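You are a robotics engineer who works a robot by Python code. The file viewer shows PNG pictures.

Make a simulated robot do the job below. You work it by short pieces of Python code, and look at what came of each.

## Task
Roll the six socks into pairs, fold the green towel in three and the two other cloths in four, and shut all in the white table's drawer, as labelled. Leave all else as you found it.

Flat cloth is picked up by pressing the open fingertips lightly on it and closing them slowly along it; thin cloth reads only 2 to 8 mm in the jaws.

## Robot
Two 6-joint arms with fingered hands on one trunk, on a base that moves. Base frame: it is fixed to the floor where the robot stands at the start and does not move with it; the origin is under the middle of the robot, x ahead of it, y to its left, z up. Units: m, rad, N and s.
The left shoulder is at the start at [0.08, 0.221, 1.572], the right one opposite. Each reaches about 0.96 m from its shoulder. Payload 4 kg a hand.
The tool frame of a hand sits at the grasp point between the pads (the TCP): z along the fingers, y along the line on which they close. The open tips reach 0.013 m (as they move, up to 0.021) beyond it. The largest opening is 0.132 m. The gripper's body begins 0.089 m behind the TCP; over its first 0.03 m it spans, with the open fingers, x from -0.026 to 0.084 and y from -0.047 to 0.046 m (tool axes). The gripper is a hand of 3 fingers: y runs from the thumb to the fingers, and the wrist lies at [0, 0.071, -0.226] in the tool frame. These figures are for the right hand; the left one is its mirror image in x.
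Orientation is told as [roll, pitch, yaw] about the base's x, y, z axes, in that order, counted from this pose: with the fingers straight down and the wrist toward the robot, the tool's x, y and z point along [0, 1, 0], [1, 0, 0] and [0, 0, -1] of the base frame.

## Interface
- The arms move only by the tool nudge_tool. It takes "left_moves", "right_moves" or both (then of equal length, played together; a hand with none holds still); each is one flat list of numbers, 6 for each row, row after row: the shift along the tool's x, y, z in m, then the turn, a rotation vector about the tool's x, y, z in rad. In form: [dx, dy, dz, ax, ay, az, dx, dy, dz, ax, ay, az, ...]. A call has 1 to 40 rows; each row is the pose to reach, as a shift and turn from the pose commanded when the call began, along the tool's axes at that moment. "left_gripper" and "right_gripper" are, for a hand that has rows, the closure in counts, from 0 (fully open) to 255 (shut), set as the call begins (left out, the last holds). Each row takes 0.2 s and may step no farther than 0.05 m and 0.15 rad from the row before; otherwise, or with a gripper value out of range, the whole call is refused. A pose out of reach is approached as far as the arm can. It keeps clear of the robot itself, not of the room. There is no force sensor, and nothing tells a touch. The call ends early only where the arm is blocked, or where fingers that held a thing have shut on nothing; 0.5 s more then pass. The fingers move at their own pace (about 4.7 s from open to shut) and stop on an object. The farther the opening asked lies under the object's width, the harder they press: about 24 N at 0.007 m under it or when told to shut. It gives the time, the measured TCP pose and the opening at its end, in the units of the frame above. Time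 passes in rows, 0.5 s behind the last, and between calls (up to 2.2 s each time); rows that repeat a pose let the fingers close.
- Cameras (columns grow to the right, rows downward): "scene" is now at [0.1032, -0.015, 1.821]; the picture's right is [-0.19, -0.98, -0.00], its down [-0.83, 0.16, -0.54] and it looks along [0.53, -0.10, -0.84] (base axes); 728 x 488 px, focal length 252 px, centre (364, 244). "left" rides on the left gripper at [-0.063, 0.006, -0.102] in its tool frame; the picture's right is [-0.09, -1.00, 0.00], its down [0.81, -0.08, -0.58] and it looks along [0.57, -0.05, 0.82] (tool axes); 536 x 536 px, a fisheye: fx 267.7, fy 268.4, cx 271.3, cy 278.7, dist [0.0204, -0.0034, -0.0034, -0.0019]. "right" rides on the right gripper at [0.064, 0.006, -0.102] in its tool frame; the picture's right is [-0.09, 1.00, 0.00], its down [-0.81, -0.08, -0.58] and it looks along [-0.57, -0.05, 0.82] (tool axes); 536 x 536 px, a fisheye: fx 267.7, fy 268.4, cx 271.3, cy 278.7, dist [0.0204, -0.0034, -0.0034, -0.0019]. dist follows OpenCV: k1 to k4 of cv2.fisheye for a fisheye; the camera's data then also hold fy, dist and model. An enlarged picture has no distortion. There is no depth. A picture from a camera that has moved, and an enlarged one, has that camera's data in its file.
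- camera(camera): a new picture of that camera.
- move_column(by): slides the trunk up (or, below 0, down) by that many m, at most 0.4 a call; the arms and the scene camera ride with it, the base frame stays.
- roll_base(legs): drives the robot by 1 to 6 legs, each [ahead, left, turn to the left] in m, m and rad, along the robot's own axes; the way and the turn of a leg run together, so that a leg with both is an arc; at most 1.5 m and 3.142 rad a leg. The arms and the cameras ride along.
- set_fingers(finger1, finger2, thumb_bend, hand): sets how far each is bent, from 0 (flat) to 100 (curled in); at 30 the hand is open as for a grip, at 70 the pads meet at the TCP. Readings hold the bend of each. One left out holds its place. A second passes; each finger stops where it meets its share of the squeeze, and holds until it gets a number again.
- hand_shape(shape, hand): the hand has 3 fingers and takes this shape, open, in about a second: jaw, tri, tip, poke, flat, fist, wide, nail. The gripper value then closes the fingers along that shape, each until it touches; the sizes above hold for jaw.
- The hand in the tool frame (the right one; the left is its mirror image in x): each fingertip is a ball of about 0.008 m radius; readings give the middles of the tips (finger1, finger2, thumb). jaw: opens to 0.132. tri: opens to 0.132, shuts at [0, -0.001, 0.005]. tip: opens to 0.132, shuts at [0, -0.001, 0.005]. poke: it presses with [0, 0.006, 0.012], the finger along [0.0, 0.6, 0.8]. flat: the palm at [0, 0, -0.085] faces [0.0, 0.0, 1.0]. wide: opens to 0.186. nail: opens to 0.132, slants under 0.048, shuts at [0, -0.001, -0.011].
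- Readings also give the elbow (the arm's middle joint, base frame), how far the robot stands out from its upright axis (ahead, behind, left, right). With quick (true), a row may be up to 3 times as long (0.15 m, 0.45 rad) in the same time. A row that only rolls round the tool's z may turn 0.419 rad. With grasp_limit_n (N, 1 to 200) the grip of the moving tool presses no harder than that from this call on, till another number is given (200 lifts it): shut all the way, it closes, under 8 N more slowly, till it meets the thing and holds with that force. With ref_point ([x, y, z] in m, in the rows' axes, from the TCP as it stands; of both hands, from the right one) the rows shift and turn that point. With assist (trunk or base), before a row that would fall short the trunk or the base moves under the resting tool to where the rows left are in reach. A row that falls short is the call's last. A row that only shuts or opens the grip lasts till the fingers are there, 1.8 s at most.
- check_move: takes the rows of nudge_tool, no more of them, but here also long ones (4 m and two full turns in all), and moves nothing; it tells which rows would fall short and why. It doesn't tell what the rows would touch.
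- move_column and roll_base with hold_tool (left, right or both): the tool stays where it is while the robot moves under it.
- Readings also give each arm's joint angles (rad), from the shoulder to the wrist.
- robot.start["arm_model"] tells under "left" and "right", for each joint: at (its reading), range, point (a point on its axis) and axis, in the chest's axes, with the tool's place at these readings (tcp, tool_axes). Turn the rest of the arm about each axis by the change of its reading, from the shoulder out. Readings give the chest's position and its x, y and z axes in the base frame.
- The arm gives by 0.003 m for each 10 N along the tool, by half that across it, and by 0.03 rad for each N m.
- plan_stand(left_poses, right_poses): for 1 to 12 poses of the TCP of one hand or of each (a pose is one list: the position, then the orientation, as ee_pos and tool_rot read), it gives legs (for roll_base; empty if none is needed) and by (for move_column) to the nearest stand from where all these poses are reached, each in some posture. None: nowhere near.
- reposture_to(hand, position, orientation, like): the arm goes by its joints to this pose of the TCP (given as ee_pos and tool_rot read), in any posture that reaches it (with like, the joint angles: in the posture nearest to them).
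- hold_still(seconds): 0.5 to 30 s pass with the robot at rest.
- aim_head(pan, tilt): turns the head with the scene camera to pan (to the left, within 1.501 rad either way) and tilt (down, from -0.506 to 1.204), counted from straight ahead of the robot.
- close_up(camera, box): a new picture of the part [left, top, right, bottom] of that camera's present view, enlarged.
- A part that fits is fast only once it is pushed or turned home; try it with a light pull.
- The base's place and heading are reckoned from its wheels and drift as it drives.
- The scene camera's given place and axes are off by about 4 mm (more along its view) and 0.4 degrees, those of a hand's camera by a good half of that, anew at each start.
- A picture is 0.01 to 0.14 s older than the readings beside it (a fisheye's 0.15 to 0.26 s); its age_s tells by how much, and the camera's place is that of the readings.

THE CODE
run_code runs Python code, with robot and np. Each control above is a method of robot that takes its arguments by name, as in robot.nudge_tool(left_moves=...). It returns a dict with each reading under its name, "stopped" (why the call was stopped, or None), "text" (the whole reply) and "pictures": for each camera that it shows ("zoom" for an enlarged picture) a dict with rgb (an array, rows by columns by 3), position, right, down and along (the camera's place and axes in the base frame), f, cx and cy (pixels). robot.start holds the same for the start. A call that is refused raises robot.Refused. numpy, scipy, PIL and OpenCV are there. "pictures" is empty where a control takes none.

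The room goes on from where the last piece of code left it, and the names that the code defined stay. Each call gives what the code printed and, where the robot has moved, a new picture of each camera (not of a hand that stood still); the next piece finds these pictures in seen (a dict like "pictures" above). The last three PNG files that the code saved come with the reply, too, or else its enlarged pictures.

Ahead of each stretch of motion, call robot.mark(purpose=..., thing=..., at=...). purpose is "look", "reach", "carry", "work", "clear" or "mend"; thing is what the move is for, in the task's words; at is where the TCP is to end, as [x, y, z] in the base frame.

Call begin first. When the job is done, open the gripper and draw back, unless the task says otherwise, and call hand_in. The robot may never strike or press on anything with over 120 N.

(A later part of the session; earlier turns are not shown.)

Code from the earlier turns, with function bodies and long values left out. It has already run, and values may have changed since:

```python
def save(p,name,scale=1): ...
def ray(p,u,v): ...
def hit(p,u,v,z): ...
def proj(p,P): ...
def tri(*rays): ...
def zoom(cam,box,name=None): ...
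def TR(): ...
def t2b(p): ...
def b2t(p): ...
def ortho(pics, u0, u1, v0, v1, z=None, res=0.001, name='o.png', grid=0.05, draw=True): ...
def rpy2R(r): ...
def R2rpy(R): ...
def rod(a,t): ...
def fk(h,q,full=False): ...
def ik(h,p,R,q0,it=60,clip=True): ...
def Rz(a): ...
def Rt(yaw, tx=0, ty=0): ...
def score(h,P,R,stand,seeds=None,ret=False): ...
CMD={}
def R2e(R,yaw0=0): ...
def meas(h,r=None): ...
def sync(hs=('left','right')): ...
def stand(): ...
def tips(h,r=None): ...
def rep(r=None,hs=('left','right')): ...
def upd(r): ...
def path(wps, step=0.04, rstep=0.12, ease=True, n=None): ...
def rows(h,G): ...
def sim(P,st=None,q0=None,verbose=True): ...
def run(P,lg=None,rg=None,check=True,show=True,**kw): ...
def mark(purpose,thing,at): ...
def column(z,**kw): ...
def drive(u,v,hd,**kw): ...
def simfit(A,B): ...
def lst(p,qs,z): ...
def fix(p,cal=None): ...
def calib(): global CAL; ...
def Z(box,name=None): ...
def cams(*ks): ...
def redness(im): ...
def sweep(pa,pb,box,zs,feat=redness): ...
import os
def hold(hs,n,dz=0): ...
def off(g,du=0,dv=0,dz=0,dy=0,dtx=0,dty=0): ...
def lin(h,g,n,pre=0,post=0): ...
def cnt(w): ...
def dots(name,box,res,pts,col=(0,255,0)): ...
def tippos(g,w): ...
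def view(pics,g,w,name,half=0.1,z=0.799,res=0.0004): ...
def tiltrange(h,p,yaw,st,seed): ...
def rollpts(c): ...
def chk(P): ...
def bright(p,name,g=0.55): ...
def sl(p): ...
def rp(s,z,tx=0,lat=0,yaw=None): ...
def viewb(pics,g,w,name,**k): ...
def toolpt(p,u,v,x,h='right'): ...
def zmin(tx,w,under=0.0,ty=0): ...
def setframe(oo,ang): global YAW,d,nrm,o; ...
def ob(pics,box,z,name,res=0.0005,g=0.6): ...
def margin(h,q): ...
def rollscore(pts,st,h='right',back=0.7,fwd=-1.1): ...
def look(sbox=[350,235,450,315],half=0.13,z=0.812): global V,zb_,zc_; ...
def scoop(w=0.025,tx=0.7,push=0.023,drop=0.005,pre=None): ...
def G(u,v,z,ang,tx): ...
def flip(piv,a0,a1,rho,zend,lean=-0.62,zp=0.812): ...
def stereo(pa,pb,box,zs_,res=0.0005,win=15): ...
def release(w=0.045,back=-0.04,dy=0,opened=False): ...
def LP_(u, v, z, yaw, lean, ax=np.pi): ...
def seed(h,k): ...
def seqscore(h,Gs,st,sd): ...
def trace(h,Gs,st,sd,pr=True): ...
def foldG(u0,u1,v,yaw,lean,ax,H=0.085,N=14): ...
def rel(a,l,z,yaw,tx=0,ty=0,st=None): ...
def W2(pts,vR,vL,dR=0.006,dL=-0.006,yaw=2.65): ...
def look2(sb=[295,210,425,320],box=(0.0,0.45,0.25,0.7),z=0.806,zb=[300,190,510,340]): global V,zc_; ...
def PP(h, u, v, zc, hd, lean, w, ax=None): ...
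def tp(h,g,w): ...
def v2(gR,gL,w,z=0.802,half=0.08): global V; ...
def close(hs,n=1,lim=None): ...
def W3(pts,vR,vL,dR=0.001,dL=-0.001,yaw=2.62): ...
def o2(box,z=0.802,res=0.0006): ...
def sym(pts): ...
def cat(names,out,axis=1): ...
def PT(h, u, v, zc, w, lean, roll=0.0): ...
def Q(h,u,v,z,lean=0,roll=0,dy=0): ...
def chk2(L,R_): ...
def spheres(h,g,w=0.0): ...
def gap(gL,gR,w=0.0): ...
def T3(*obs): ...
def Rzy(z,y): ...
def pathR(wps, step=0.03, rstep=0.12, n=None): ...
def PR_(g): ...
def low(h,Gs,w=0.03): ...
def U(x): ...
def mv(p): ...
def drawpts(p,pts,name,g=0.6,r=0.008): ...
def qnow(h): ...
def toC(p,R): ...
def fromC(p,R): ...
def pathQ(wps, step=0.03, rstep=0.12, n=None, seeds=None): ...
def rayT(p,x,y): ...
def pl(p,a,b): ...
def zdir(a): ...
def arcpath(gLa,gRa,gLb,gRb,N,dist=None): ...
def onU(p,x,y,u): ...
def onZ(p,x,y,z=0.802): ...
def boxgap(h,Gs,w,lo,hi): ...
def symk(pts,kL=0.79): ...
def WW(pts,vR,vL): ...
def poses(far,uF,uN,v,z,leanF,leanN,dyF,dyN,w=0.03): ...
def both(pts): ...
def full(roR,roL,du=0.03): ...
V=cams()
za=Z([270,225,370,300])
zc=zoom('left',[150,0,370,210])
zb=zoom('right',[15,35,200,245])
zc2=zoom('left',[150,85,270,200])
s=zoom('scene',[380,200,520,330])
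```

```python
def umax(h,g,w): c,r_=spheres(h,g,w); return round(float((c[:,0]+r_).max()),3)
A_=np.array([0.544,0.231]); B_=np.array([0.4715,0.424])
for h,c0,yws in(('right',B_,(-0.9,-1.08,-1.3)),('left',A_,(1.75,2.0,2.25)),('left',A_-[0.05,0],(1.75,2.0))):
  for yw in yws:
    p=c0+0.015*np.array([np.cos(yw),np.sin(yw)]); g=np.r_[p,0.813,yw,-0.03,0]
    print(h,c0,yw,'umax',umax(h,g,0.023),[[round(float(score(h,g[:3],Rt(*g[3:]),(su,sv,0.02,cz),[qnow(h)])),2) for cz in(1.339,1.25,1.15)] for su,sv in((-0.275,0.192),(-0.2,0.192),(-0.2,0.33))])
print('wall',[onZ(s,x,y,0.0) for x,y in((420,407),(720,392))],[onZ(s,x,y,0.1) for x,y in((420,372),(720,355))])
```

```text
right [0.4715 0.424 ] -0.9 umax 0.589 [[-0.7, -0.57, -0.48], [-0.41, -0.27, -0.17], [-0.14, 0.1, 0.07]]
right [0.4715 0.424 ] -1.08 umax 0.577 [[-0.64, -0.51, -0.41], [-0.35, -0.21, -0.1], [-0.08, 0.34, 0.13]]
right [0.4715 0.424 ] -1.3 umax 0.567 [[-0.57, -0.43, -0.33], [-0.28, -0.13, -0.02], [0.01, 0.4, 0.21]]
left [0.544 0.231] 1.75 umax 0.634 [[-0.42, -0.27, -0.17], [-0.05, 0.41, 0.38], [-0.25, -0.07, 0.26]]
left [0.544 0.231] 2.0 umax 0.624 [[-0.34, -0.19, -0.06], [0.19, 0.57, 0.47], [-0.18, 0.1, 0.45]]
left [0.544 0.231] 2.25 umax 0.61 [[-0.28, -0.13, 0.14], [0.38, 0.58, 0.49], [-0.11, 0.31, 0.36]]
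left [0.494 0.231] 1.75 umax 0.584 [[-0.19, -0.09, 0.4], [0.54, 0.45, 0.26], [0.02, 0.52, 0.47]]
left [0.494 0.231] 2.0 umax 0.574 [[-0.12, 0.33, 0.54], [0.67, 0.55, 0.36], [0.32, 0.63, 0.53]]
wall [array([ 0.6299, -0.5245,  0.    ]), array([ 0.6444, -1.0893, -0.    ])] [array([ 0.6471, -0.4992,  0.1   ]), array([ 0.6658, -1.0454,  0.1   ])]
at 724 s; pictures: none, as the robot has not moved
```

```python
hd=1.62; w0=0.023; dirv=np.array([np.cos(hd),np.sin(hd)])
th=A_+0.006*np.array([np.cos(1.75),np.sin(1.75)]); mid=th+0.0204*dirv
gA=PP('left',mid[0],mid[1],0.8083,hd,0.33,w0); print(gA.round(4),tp('left',gA,w0).round(4),umax('left',gA,w0))
for su in(-0.23,-0.215,-0.2):
    st=(su,0.192,0.02,1.339)
    print(su,round(float(score('left',gA[:3],Rt(*gA[3:]),st,[qnow('left')])),2),[round(float(score('left',np.array([u,0.32,z]),Rt(yw,tx,0),st,[qnow('left')])),2) for u,z,tx,yw in((0.30,1.09,0.2,2.47),(0.33,1.05,0.15,2.47),(0.5,0.92,0,2.6),(0.34,0.825,0.76,2.64))])
```

```text
[ 0.5458  0.2557  0.8149  1.3367 -0.0954 -0.3164] [[0.5629 0.2717 0.8157]
 [0.5409 0.2777 0.8083]
 [0.5429 0.2369 0.8083]] 0.595
-0.23 -0.05 [0.13, 0.2, 0.3, 0.26]
-0.215 0.3 [0.12, 0.19, 0.29, 0.22]
-0.2 0.46 [0.1, 0.18, 0.27, 0.18]
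at 724 s; pictures: none, as the robot has not moved
```

```python
mark('reach','orange cloth',gA)
drive(-0.212,0.192,0.02); upd(robot.hold_still(seconds=0.5)); sync(); print(stand().round(3))
hv=off(gA,-0.004,0,0.02)
wp={'left':[PR_(off(gA,-0.035,0.015,0.085)),PR_(hv)],'right':[PR_(np.array([0.42,0.08,0.97,-1.8,0.4,0])),PR_(np.array([0.40,0.04,1.0,-1.9,0.6,0]))]}
P=pathR(wp,step=0.02); ok,_=sim(P); print(min(gap(a,b,0.03)[0] for a,b in zip(P['left'],P['right'])),max(umax('left',g,0.023) for g in P['left']))
if ok and chk(P):
    run(P,lg=cnt(0.023),rg=cnt(0.04))
    V=cams(); box=(0.47,0.62,0.17,0.33); ob(V['left'],box,0.802,'l.png',0.0003,0.8); dots('l.png',box,0.0003,tp('left',gA,w0))
    c=zoom('left',[146,100,386,340]); bright(c,'c.png',0.8)
```

```text
[-0.215  0.194  0.022  1.339]
 sim left rows 12 margin,row,joint (np.float64(0.37), 0, 4) max dq 0.11 lowest elbow/wrist 1.007  [] end [-0.18  0.77  0.8   0.64 -1.37  1.29]
 sim right rows 12 margin,row,joint (np.float64(0.31), 1, 4) max dq 0.07 lowest elbow/wrist 1.003  [] end [ 0.26  0.36  1.75  1.29 -1.63  2.12]
0.075 0.591
l [ 0.542   0.2547  0.8343  1.3327 -0.098  -0.318 ] err [ 0.0002 -0.001  -0.0006] w 0.0228 tipz [0.8348 0.8274 0.8286] bend [63.0, 63.0, 63.0] q [-0.18  0.75  0.83  0.64 -1.38  1.3 ]
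r [ 0.4001  0.0394  0.9993 -1.9033  0.6    -0.002 ] err [ 0.0001 -0.0006 -0.0007] w 0.0395 tipz [0.9794 0.979  1.0118] bend [58.0, 58.0, 58.0] q [ 0.26  0.35  1.77  1.29 -1.63  2.13]
t 730.1 stand [-0.215  0.194  0.022  1.339]
at 730 s; pictures: scene, right, left, l.png, c.png
```

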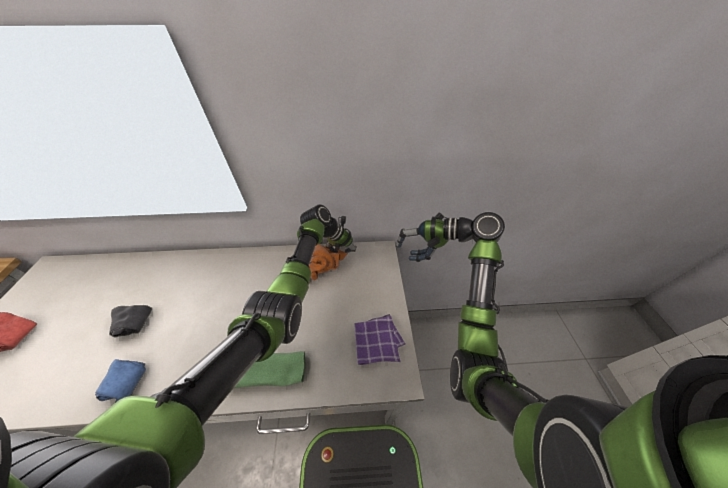

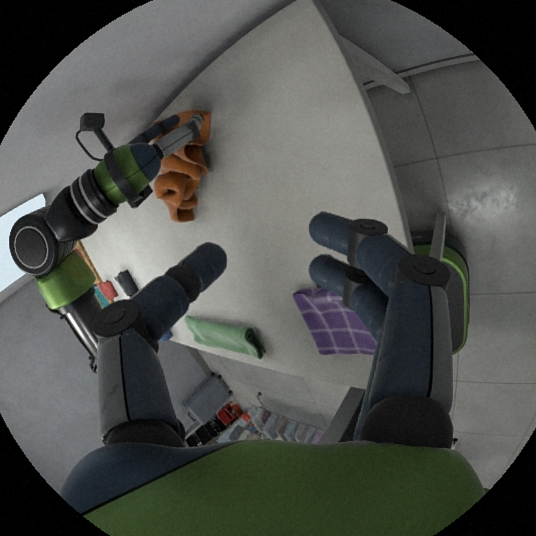

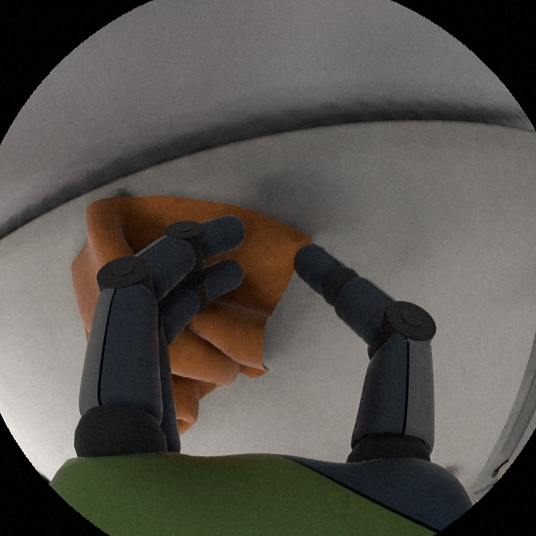

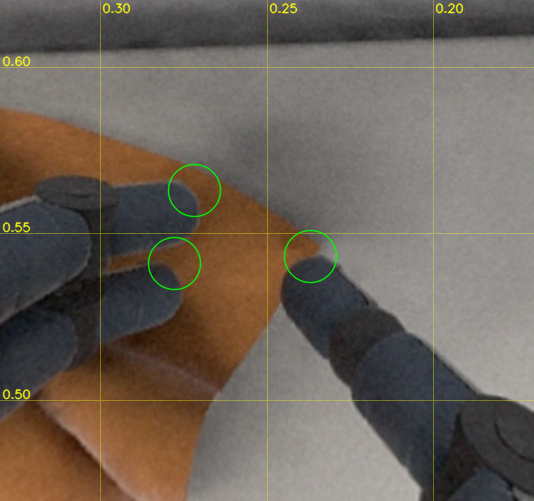

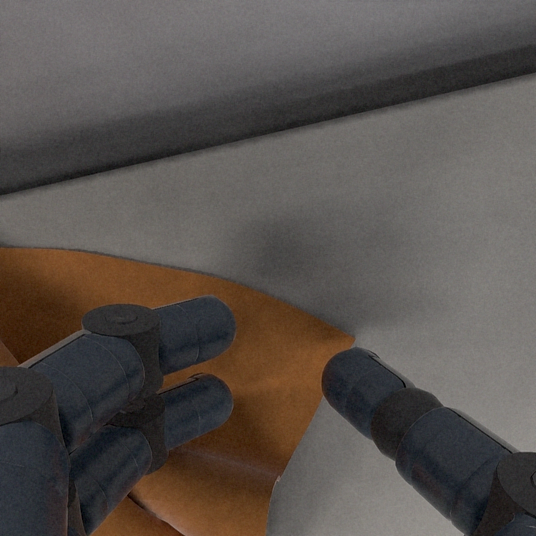

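```python
gA2=off(gA,0.003,0.0035,0)
P=path({'left':[off(gA2,dz=0.006),gA2]},step=0.008); run(P)
c=zoom('left',[186,170,366,350]); bright(c,'c.png',0.7)
```

```text
l [ 0.5494  0.2588  0.8167  1.3347 -0.096  -0.319 ] err [ 0.0006 -0.0005  0.0018] w 0.0228 tipz [0.8172 0.8097 0.811 ] bend [63.0, 63.0, 63.0] q [-0.17  0.8   0.68  0.66 -1.31  1.23]
t 731.3 stand [-0.215  0.194  0.022  1.339]
at 731 s; pictures: scene, left, c.png
```

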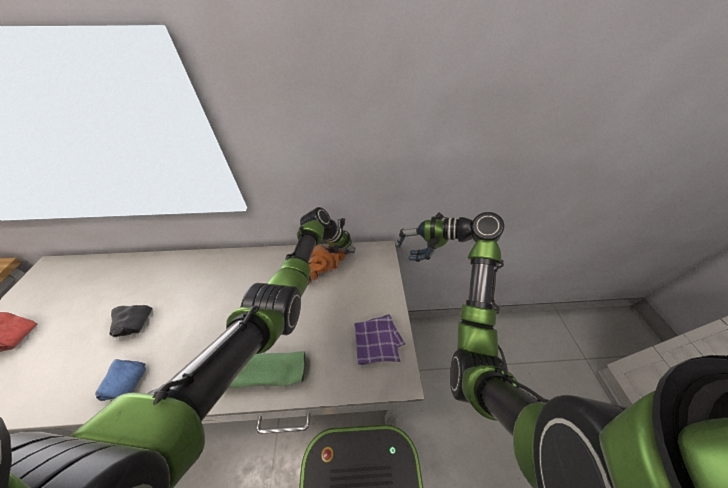

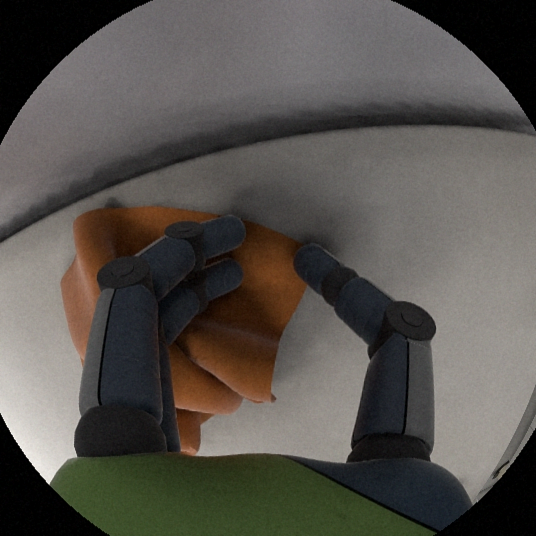

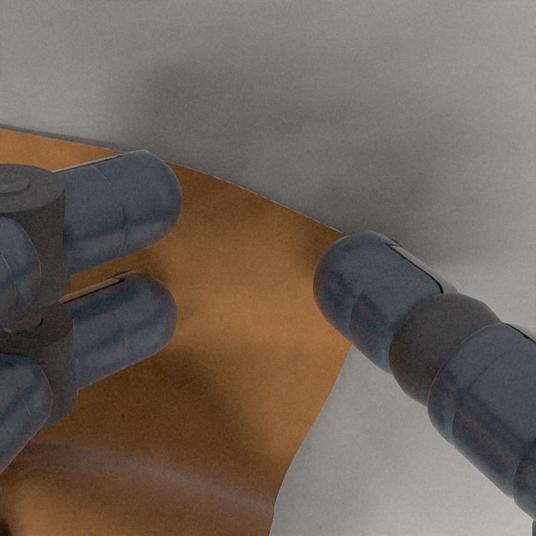

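```python
g0=CMD['left'].copy(); Rg=Rt(*g0[3:])
def rolled(a,dz=0):
    R_=rod(np.array([np.sin(hd),-np.cos(hd),0]),a)@Rg
    return np.r_[g0[:3]+np.array([0,0,dz]),R2e(R_,g0[3])]
print(tp('left',rolled(0.05),0.023)[:,2].round(4),tp('left',rolled(0.17),0.0)[:,2].round(4))
mark('work','orange cloth',g0)
run({'left':np.array([rolled(0.045),rolled(0.045)])},show=True)
run({'left':np.array([rolled(a) for a in(0.05,0.06,0.075,0.095,0.12,0.145,0.17,0.17)])},lg=255,grasp_limit_n=7)
c=zoom('left',[186,170,366,350]); bright(c,'c.png',0.7)
b=zoom('right',[150,90,250,190]); bright(b,'b.png',0.6)
```

```text
[0.8165 0.8094 0.8074] [0.8153 0.8092 0.8082]
l [ 0.5493  0.2581  0.8178  1.3327 -0.134  -0.312 ] err [ 0.0005 -0.0011  0.0029] w 0.0217 tipz [0.8189 0.8117 0.8114] bend [63.0, 63.0, 64.0] q [-0.18  0.8   0.69  0.61 -1.31  1.25]
t 732.2 stand [-0.215  0.194  0.022  1.339]
l [ 0.5502  0.2595  0.8163  1.3277 -0.26   -0.27  ] err [0.0014 0.0003 0.0014] w 0.0 tipz [0.8145 0.8096 0.811 ] bend [72.0, 71.0, 70.0] q [-0.23  0.84  0.63  0.47 -1.29  1.31]
t 734.1 stand [-0.215  0.194  0.022  1.339]
at 735 s; pictures: scene, left, c.png, b.png
```

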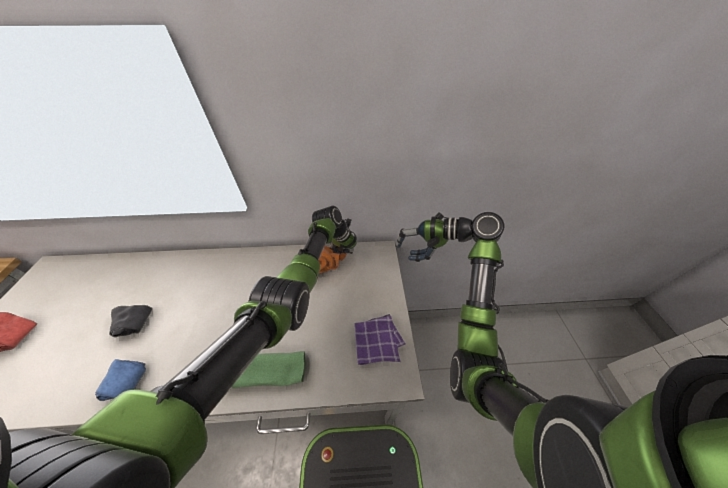

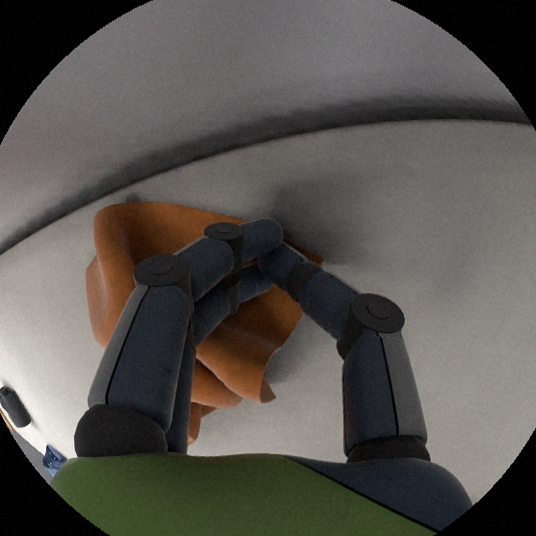

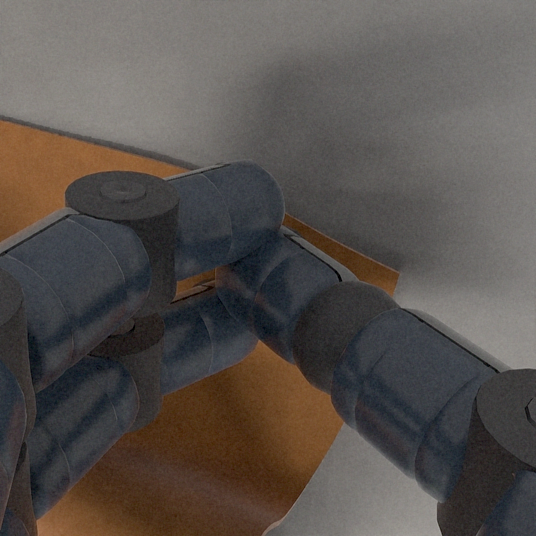

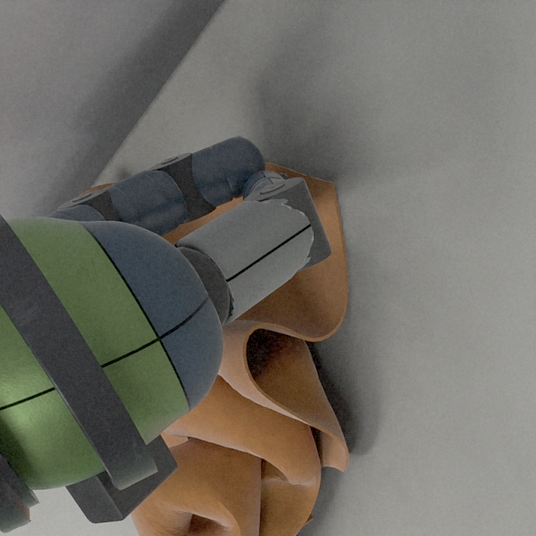

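```python
mark('mend','orange cloth',off(CMD['left'],-0.078,-0.06))
g1=rolled(0.12,0.0); 
P=path({'left':[off(g1,-0.03,-0.033),off(g1,-0.078,-0.06)]},step=0.014); ok,_=sim(P); run(P,show=False)
g2=np.array([CMD['left'][0]-0.002,CMD['left'][1],0.836,1.65,-0.03,0])
P=path({'left':[off(CMD['left'],dz=0.01),g2]},step=0.012); print(umax('left',g2,0.024)); run(P,lg=cnt(0.024))
V=cams(); box=(0.40,0.56,0.10,0.28); ob(V['left'],box,0.802,'l.png',0.0003,0.8); dots('l.png',box,0.0003,tp('left',g2,0.024))
```

```text
sim left rows 9 margin,row,joint (np.float64(0.48), 0, 2) max dq 0.07 lowest elbow/wrist 1.044  [] end [-0.34  0.58  1.09  0.48 -1.41  1.5 ]
0.562
l [ 0.4689  0.1989  0.8363  1.6517 -0.03   -0.002 ] err [ 0.     -0.0003  0.0003] w 0.0238 tipz [0.8316 0.8312 0.8316] bend [63.0, 63.0, 63.0] q [-0.27  0.71  0.94  0.63 -1.42  1.88]
t 739.2 stand [-0.215  0.194  0.022  1.339]
at 739 s; pictures: scene, left, l.png
```

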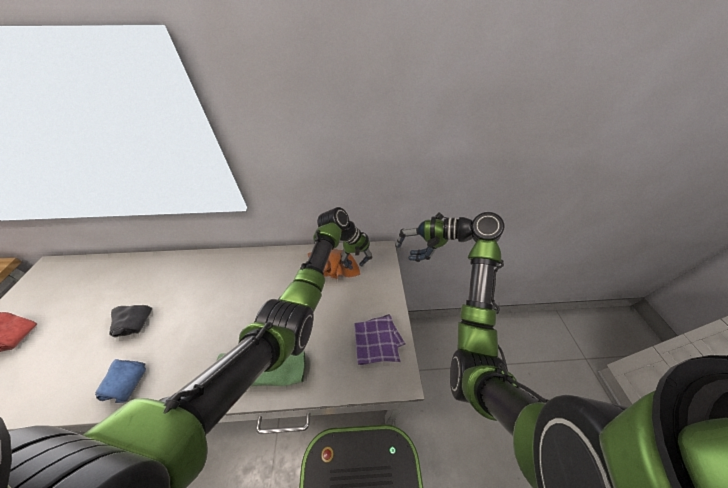

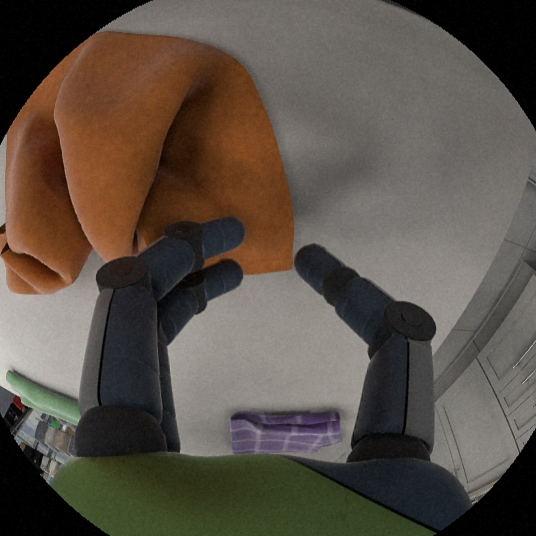

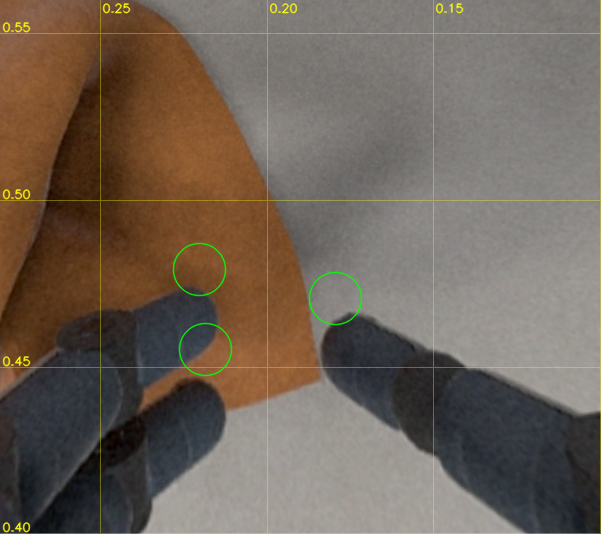

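```python
gA=np.array([0.4570,0.2095,0.8130,1.2,-0.02,0])
P=path({'left':[off(gA,dz=0.01),gA]},step=0.01,rstep=0.1); ok,_=sim(P); mark('reach','orange cloth',gA); run(P)
c=zoom('left',[186,170,366,350]); bright(c,'c.png',0.7)
```

```text
sim left rows 7 margin,row,joint (np.float64(0.38), 4, 4) max dq 0.10 lowest elbow/wrist 1.042  [] end [-0.25  0.81  0.68  0.67 -1.59  1.41]
l [ 0.4573  0.2088  0.8152  1.1997 -0.023  -0.003 ] err [ 0.0003 -0.0007  0.0022] w 0.0238 tipz [0.8104 0.8099 0.8106] bend [63.0, 63.0, 63.0] q [-0.26  0.79  0.73  0.67 -1.61  1.42]
t 741.0 stand [-0.215  0.194  0.022  1.339]
at 741 s; pictures: scene, left, c.png
```

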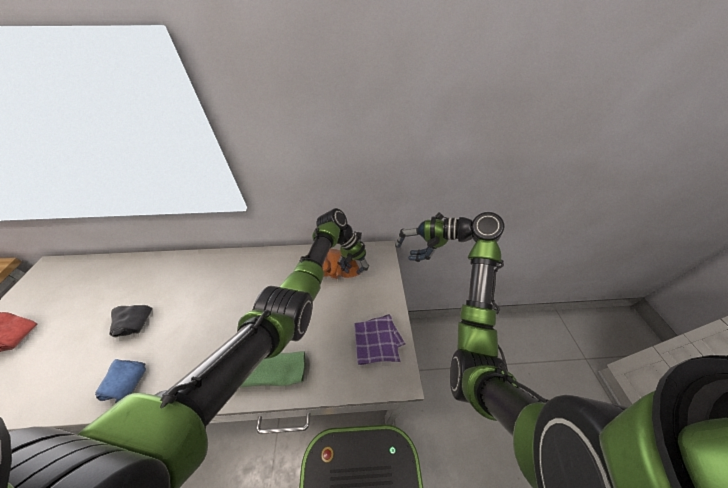

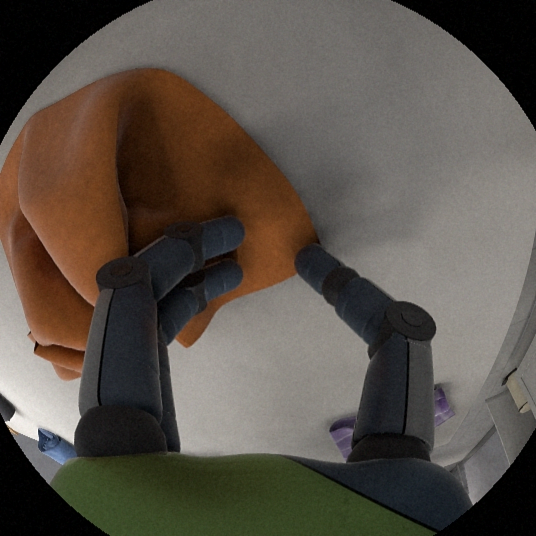

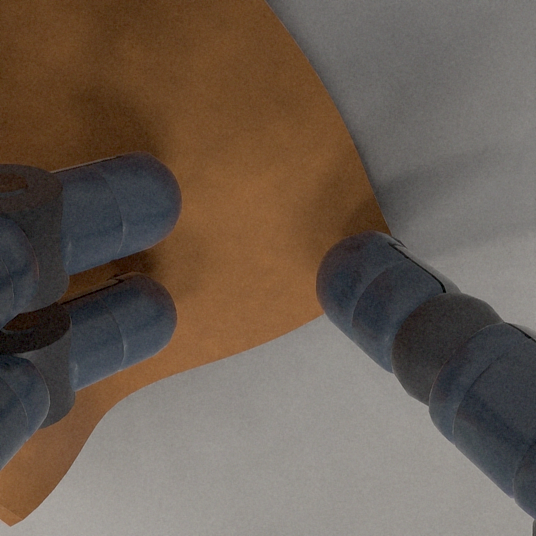

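```python
mark('work','orange cloth',gA)
run({'left':np.array([off(gA,dtx=-0.02)]*1)},show=False)
ok=close(['left'],lim=7)
c=zoom('left',[186,170,366,350]); bright(c,'c.png',0.7)
```

```text
l [ 0.4574  0.2094  0.8151  1.1987 -0.038   0.003 ] err [ 0.0004 -0.0001  0.0021] w 0.0 tipz [0.8098 0.8097 0.8108] bend [72.0, 72.0, 70.0] q [-0.26  0.79  0.72  0.65 -1.61  1.43]
t 743.5 stand [-0.215  0.194  0.022  1.339]
at 744 s; pictures: scene, left, c.png
```

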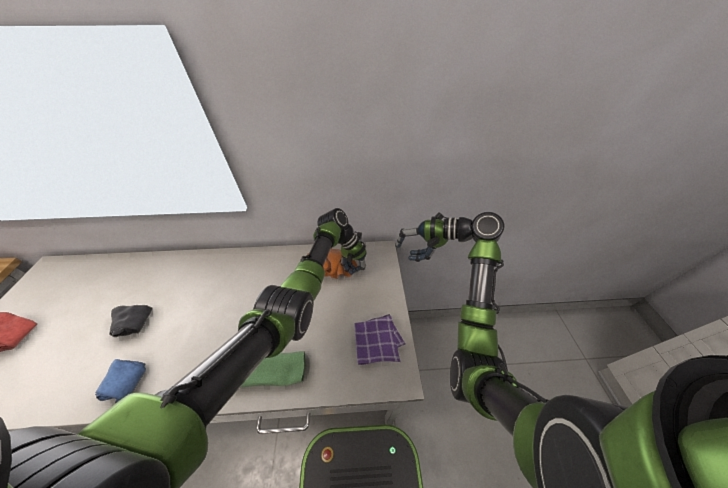

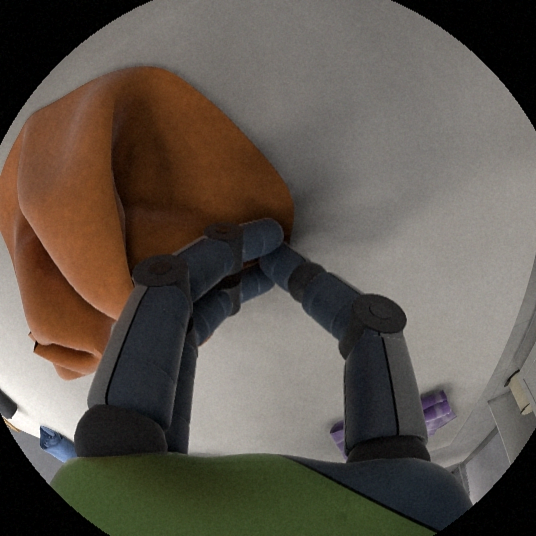

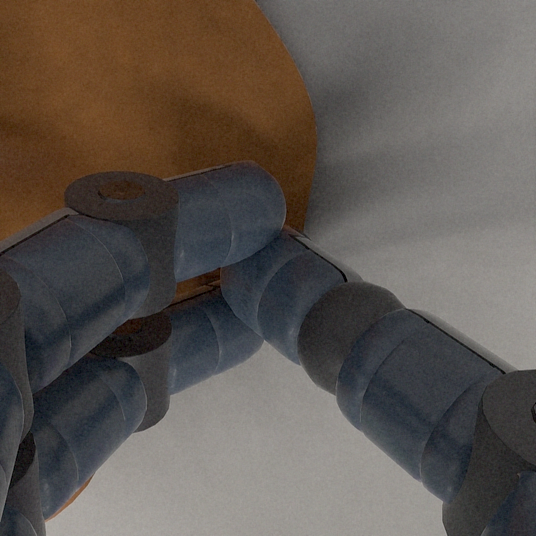

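```python
b=zoom('right',[190,110,290,210]); bright(b,'b.png',0.55)
a=zoom('scene',[315,235,385,285]); bright(a,'a.png',0.7)
c=zoom('left',[225,205,315,295]); bright(c,'c.png',0.55)
```

```text
at 744 s; pictures: b.png, a.png, c.png
```

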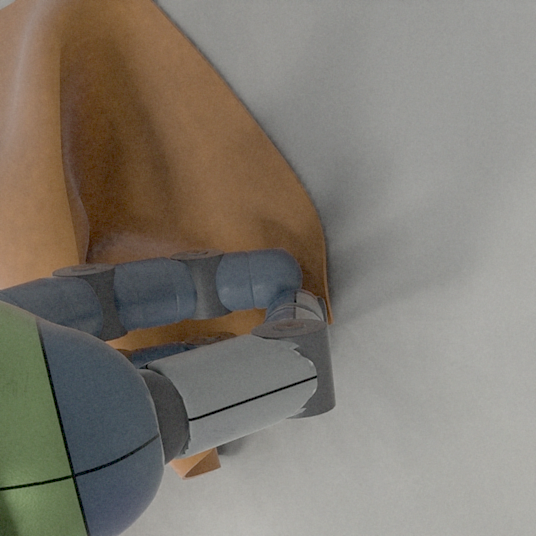

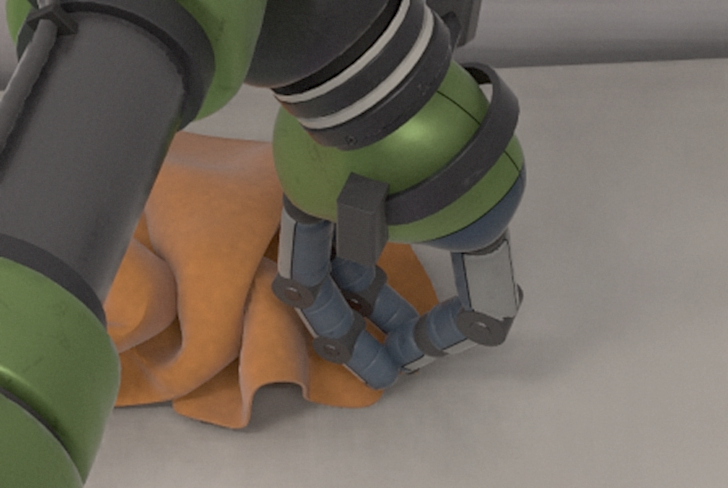

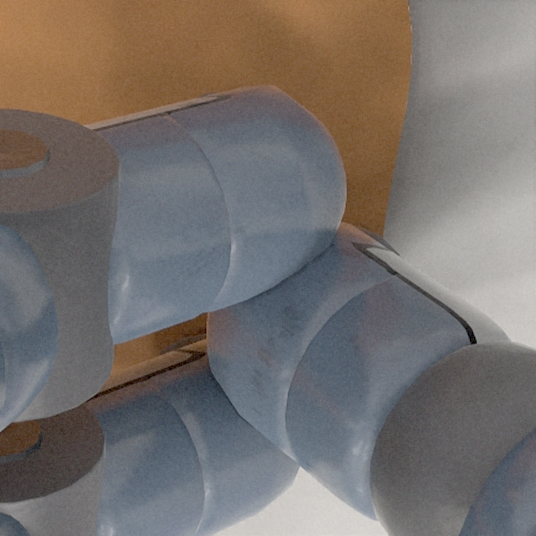

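```python
V=cams(); box=(0.25,0.6,-0.05,0.45); ob(V['right'],box,0.8005,'o.png',0.0007,0.6)
st=stand()
for u_ in(0.36,0.40):
  for yw in(-1.75,-1.95,-2.15):
    print(u_,yw,[[round(float(score('right',np.array([u_,0.018,0.803])-bk*Rt(yw,tx,0)[:,2],Rt(yw,tx,0),st,[qnow('right')])),2) for bk in(0,0.04)] for tx in(0.9,1.1,1.3)])
```

```text
0.36 -1.75 [[0.24, 0.18], [0.15, 0.09], [-0.05, -0.11]]
0.36 -1.95 [[0.43, 0.36], [0.34, 0.28], [0.2, 0.14]]
0.36 -2.15 [[0.5, 0.47], [0.53, 0.48], [0.4, 0.34]]
0.4 -1.75 [[0.27, 0.21], [-0.01, 0.1], [-0.21, -0.16]]
0.4 -1.95 [[0.46, 0.4], [0.36, 0.3], [-0.03, 0.06]]
0.4 -2.15 [[0.61, 0.57], [0.57, 0.51], [0.4, 0.36]]
at 744 s; pictures: o.png
```

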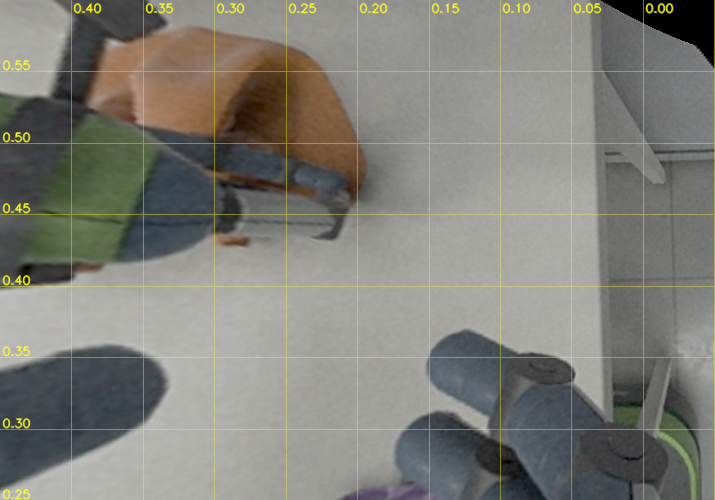

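```python
mark('mend','orange cloth',(0.41,0.04,0.8135))
g=CMD['left'].copy(); g3=np.array([0.463,0.228,0.826,1.25,-0.02,0])
P=path({'left':[off(g,dz=0.011),g3]},step=0.01); run(P)
V=cams(); box=(0.40,0.56,0.12,0.30); ob(V['left'],box,0.802,'l.png',0.0003,0.8); dots('l.png',box,0.0003,tp('left',g3,0.0))
a=zoom('scene',[315,235,385,285]); bright(a,'a.png',0.7)
```

```text
l [ 0.4635  0.2273  0.8259  1.2467 -0.024   0.    ] err [ 0.0005 -0.0007 -0.0001] w 0.0 tipz [0.8206 0.8204 0.8216] bend [72.0, 72.0, 70.0] q [-0.22  0.78  0.78  0.67 -1.63  1.47]
t 745.0 stand [-0.215  0.194  0.022  1.339]
at 745 s; pictures: scene, left, l.png, a.png
```

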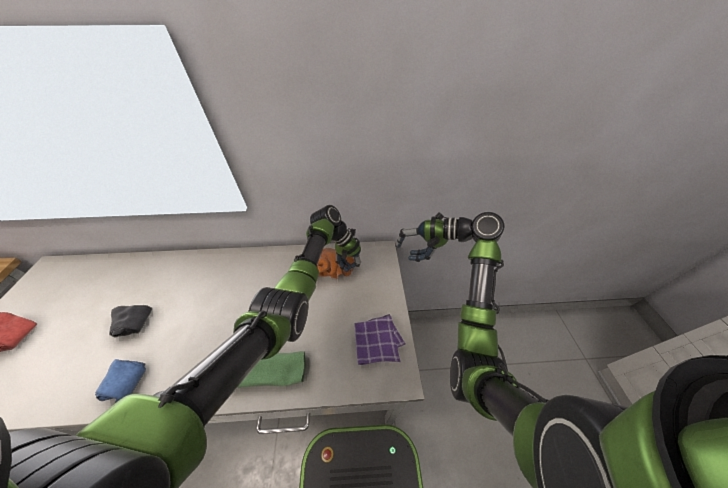

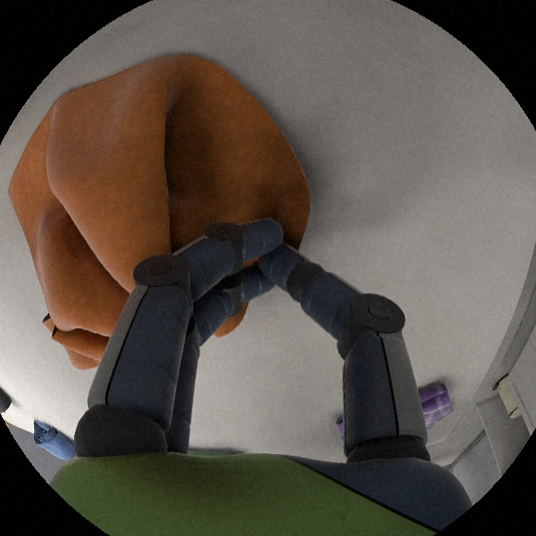

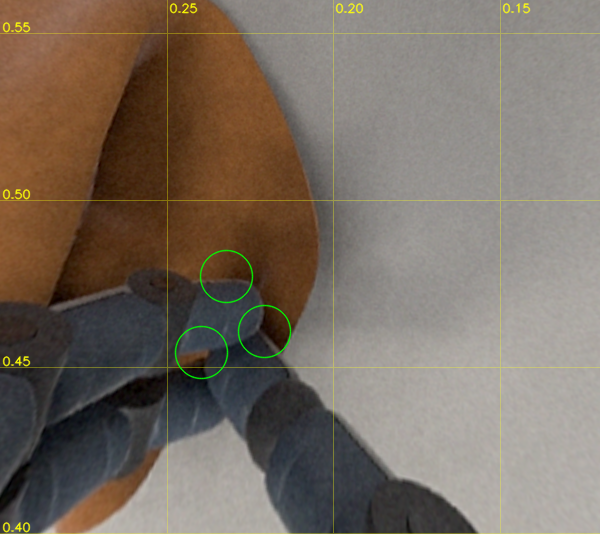

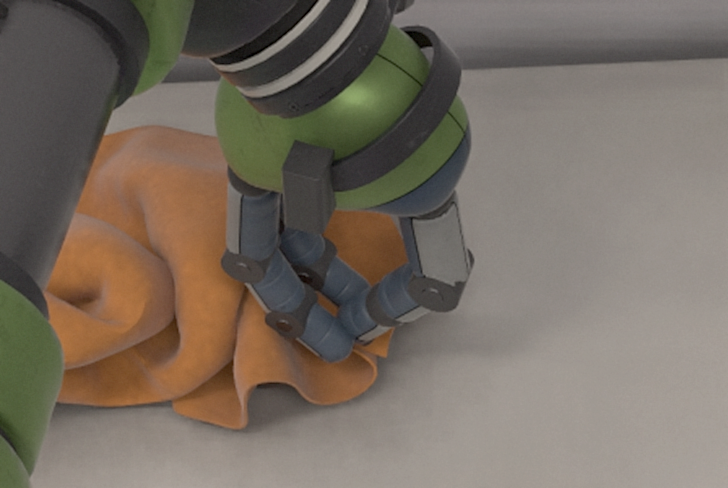

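```python
mark('work','orange cloth',(0.44,0.25,0.885))
g=CMD['left'].copy()
G_={'left':np.array([g,g,off(g,-0.002,0.002,0.006),off(g,-0.007,0.008,0.02),off(g,-0.013,0.015,0.038),off(g,-0.018,0.02,0.054),off(g,-0.02,0.022,0.06)])}
run(G_,lg=255,grasp_limit_n=14)
a=zoom('scene',[310,228,380,288]); bright(a,'a.png',0.7)
b=zoom('right',[160,110,280,230]); bright(b,'b.png',0.55)
c=zoom('left',[186,170,366,350]); bright(c,'c.png',0.6)
```

```text
l [ 0.4428  0.25    0.8857  1.2467 -0.024   0.    ] err [-0.0002 -0.     -0.0003] w 0.0 tipz [0.8801 0.8797 0.8819] bend [71.0, 71.0, 70.0] q [-0.2   0.68  1.13  0.7  -1.85  1.6 ]
t 747.0 stand [-0.215  0.194  0.022  1.339]
at 748 s; pictures: scene, left, a.png, b.png, c.png
```

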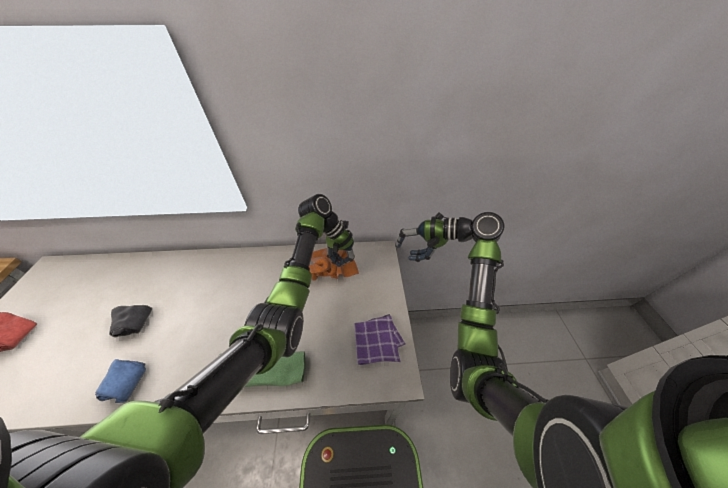

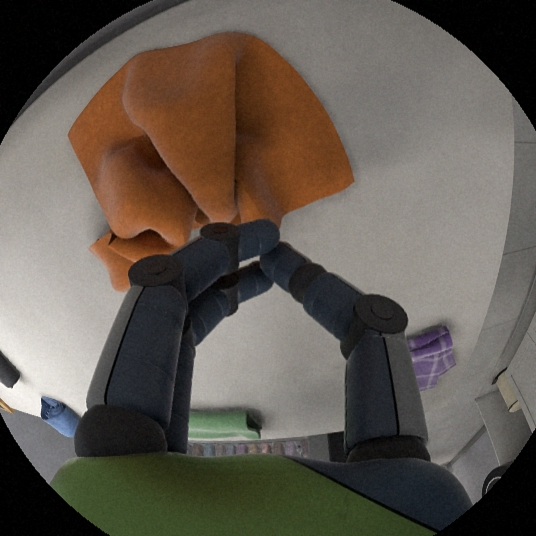

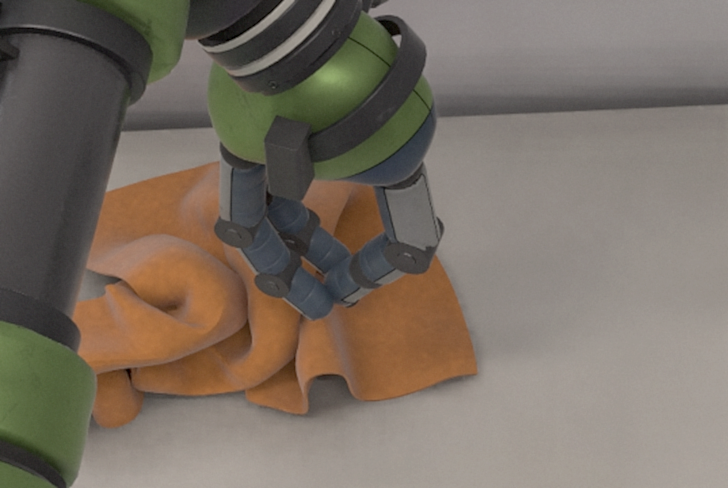

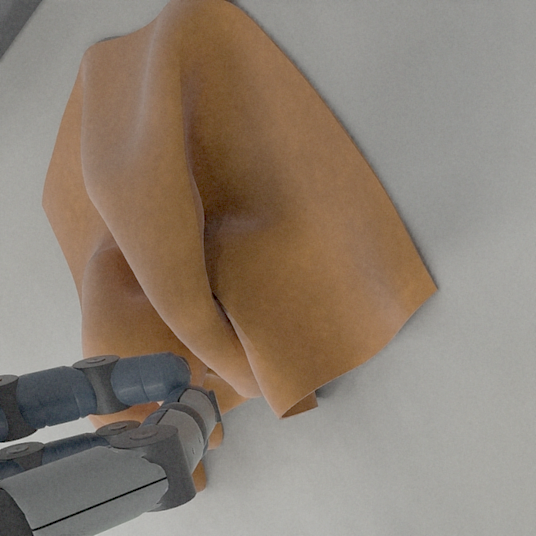

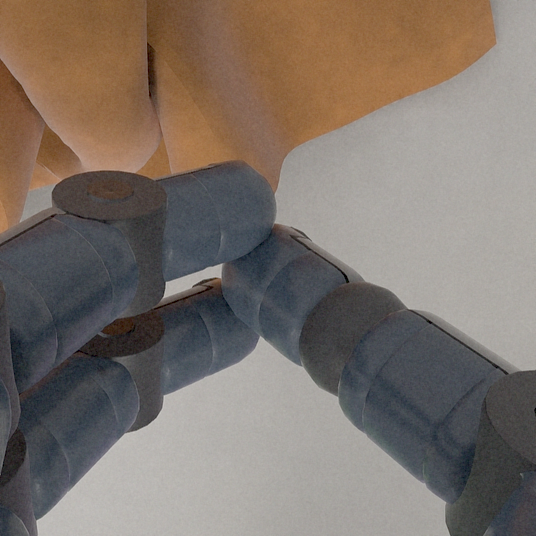

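```python
V=cams(); box=(0.38,0.60,0.12,0.40); ob(V['left'],box,0.802,'l.png',0.0005,0.8)
print(onZ(V['left'],354,181),onZ(b,438,288),onZ(a,477,374))
```

```text
[0.448  0.1905 0.802 ] [0.4503 0.1877 0.802 ] [0.4477 0.1966 0.802 ]
at 751 s; pictures: l.png
```

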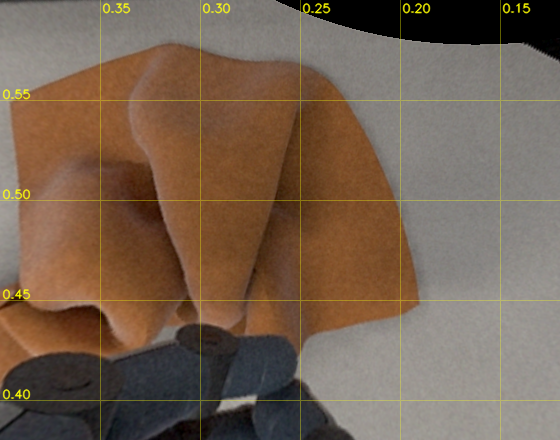

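```python
p0=np.array([0.470,0.226,0.8136,1.3,0.0,0]); p1=np.array([0.412,0.039,0.8136,1.5,0.0,0])
mark('work','orange cloth',p1)
RpreR=Rt(-2.05,1.25,0); preR=np.array([0.355,-0.075,0.83])
wp={'left':[PR_(off(p0,-0.005,0.004,0.025)),PR_(p0)],'right':[(np.array([0.385,-0.01,0.97]),Rt(-1.95,0.8,0)),(np.array([0.37,-0.06,0.93]),Rt(-2.0,1.0,0))]}
P=pathR(wp,step=0.016); ok,_=sim(P); run(P,show=False)
wp={'left':[PR_(off(p0,-0.012,-0.03)),PR_(p1)],'right':[(np.array([0.366,-0.066,0.915]),Rt(-2.01,1.04,0)),(preR,RpreR)]}
P=pathR(wp,step=0.016); ok,_=sim(P); print(min(gap(a,b,0.04)[0] for a,b in zip(P['left'],P['right'])))
if ok and chk(P):
    run(P)
    V=cams(); box=(0.30,0.60,-0.05,0.30); ob(V['left'],box,0.802,'l.png',0.0006,0.8)
```

```text
sim left rows 10 margin,row,joint (np.float64(0.2), 0, 4) max dq 0.08 lowest elbow/wrist 1.041  [] end [-0.22  0.82  0.64  0.7  -1.54  1.45]
 sim right rows 10 margin,row,joint (np.float64(0.34), 9, 4) max dq 0.05 lowest elbow/wrist 0.985  [] end [ 0.57  0.24  1.47  1.71 -1.67  1.72]
 sim left rows 15 margin,row,joint (np.float64(0.47), 0, 4) max dq 0.04 lowest elbow/wrist 1.041  [] end [-0.53  0.8   0.69  0.67 -1.23  1.86]
 sim right rows 15 margin,row,joint (np.float64(0.19), 14, 4) max dq 0.06 lowest elbow/wrist 0.836  [] end [ 0.63  0.31  0.89  1.89 -1.82  1.26]
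0.048
l [ 0.4123  0.0386  0.8143  1.4997 -0.002   0.003 ] err [ 0.0003 -0.0004  0.0007] w 0.0 tipz [0.8096 0.8091 0.8115] bend [73.0, 72.0, 70.0] q [-0.53  0.79  0.71  0.66 -1.24  1.87]
r [ 0.355  -0.0748  0.8294 -2.0623  1.246  -0.009 ] err [-0.      0.0002 -0.0006] w 0.0395 tipz [0.8009 0.8011 0.8551] bend [58.0, 58.0, 58.0] q [ 0.63  0.29  0.92  1.88 -1.81  1.28]
t 757.2 stand [-0.215  0.194  0.022  1.339]
at 757 s; pictures: scene, right, left, l.png
```

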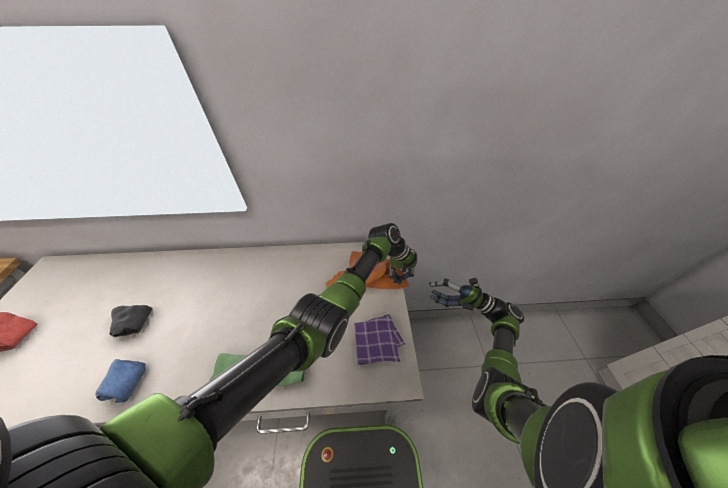

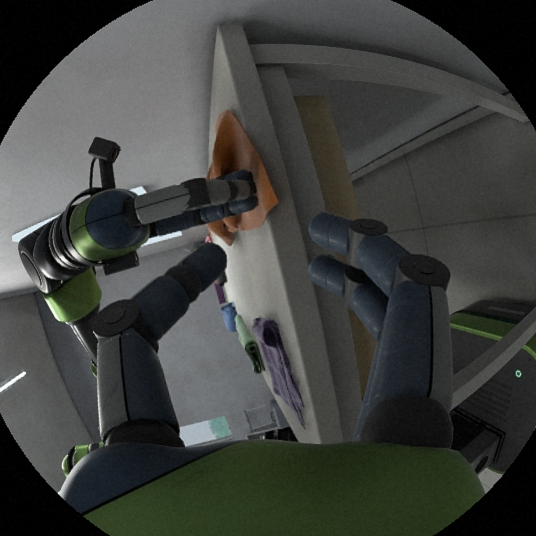

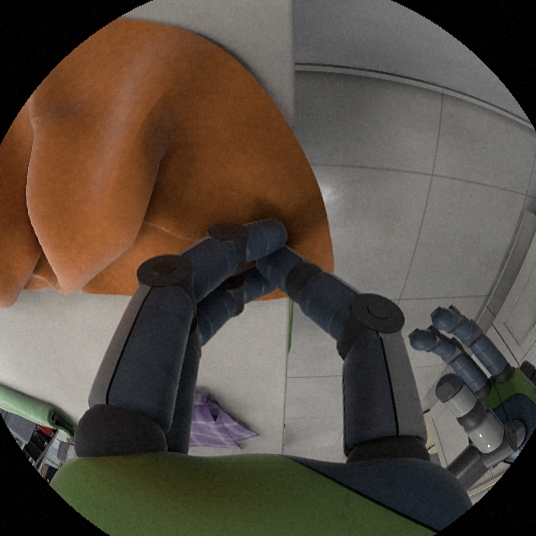

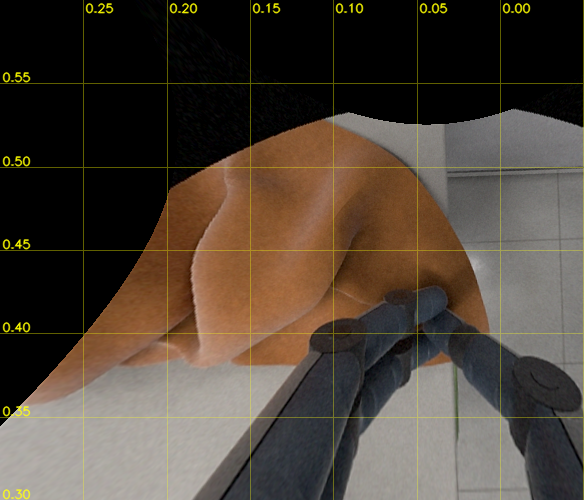

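```python
g=CMD['left'].copy()
P=path({'left':[off(g,0,-0.0125)]},step=0.007); run(P,show=False)
g=CMD['left'].copy(); mark('clear','orange cloth',(0.40,0.16,0.93))
P=path({'left':[off(g,dz=0.02),np.array([0.405,0.07,0.885,1.6,0.15,0]),np.array([0.40,0.15,0.935,1.75,0.35,0])]},step=0.02); ok,_=sim(P); run(P,lg=cnt(0.04))
zb=zoom('right',[200,100,360,290]); bright(zb,'b.png',0.55); za=Z([365,250,445,310]); bright(za,'a.png',0.7); V=cams(); bright(V['left'],'c.png',0.7)
```

```text
sim left rows 11 margin,row,joint (np.float64(0.53), 0, 2) max dq 0.14 lowest elbow/wrist 1.019  [] end [-0.26  0.45  1.54  0.92 -1.45  2.14]
l [ 0.3994  0.1492  0.9357  1.7497  0.349  -0.002 ] err [-0.0006 -0.0008  0.0007] w 0.039 tipz [0.9215 0.9213 0.9421] bend [58.0, 58.0, 58.0] q [-0.26  0.45  1.55  0.92 -1.45  2.15]
t 761.1 stand [-0.215  0.194  0.022  1.339]
at 761 s; pictures: scene, left, b.png, a.png, c.png
```

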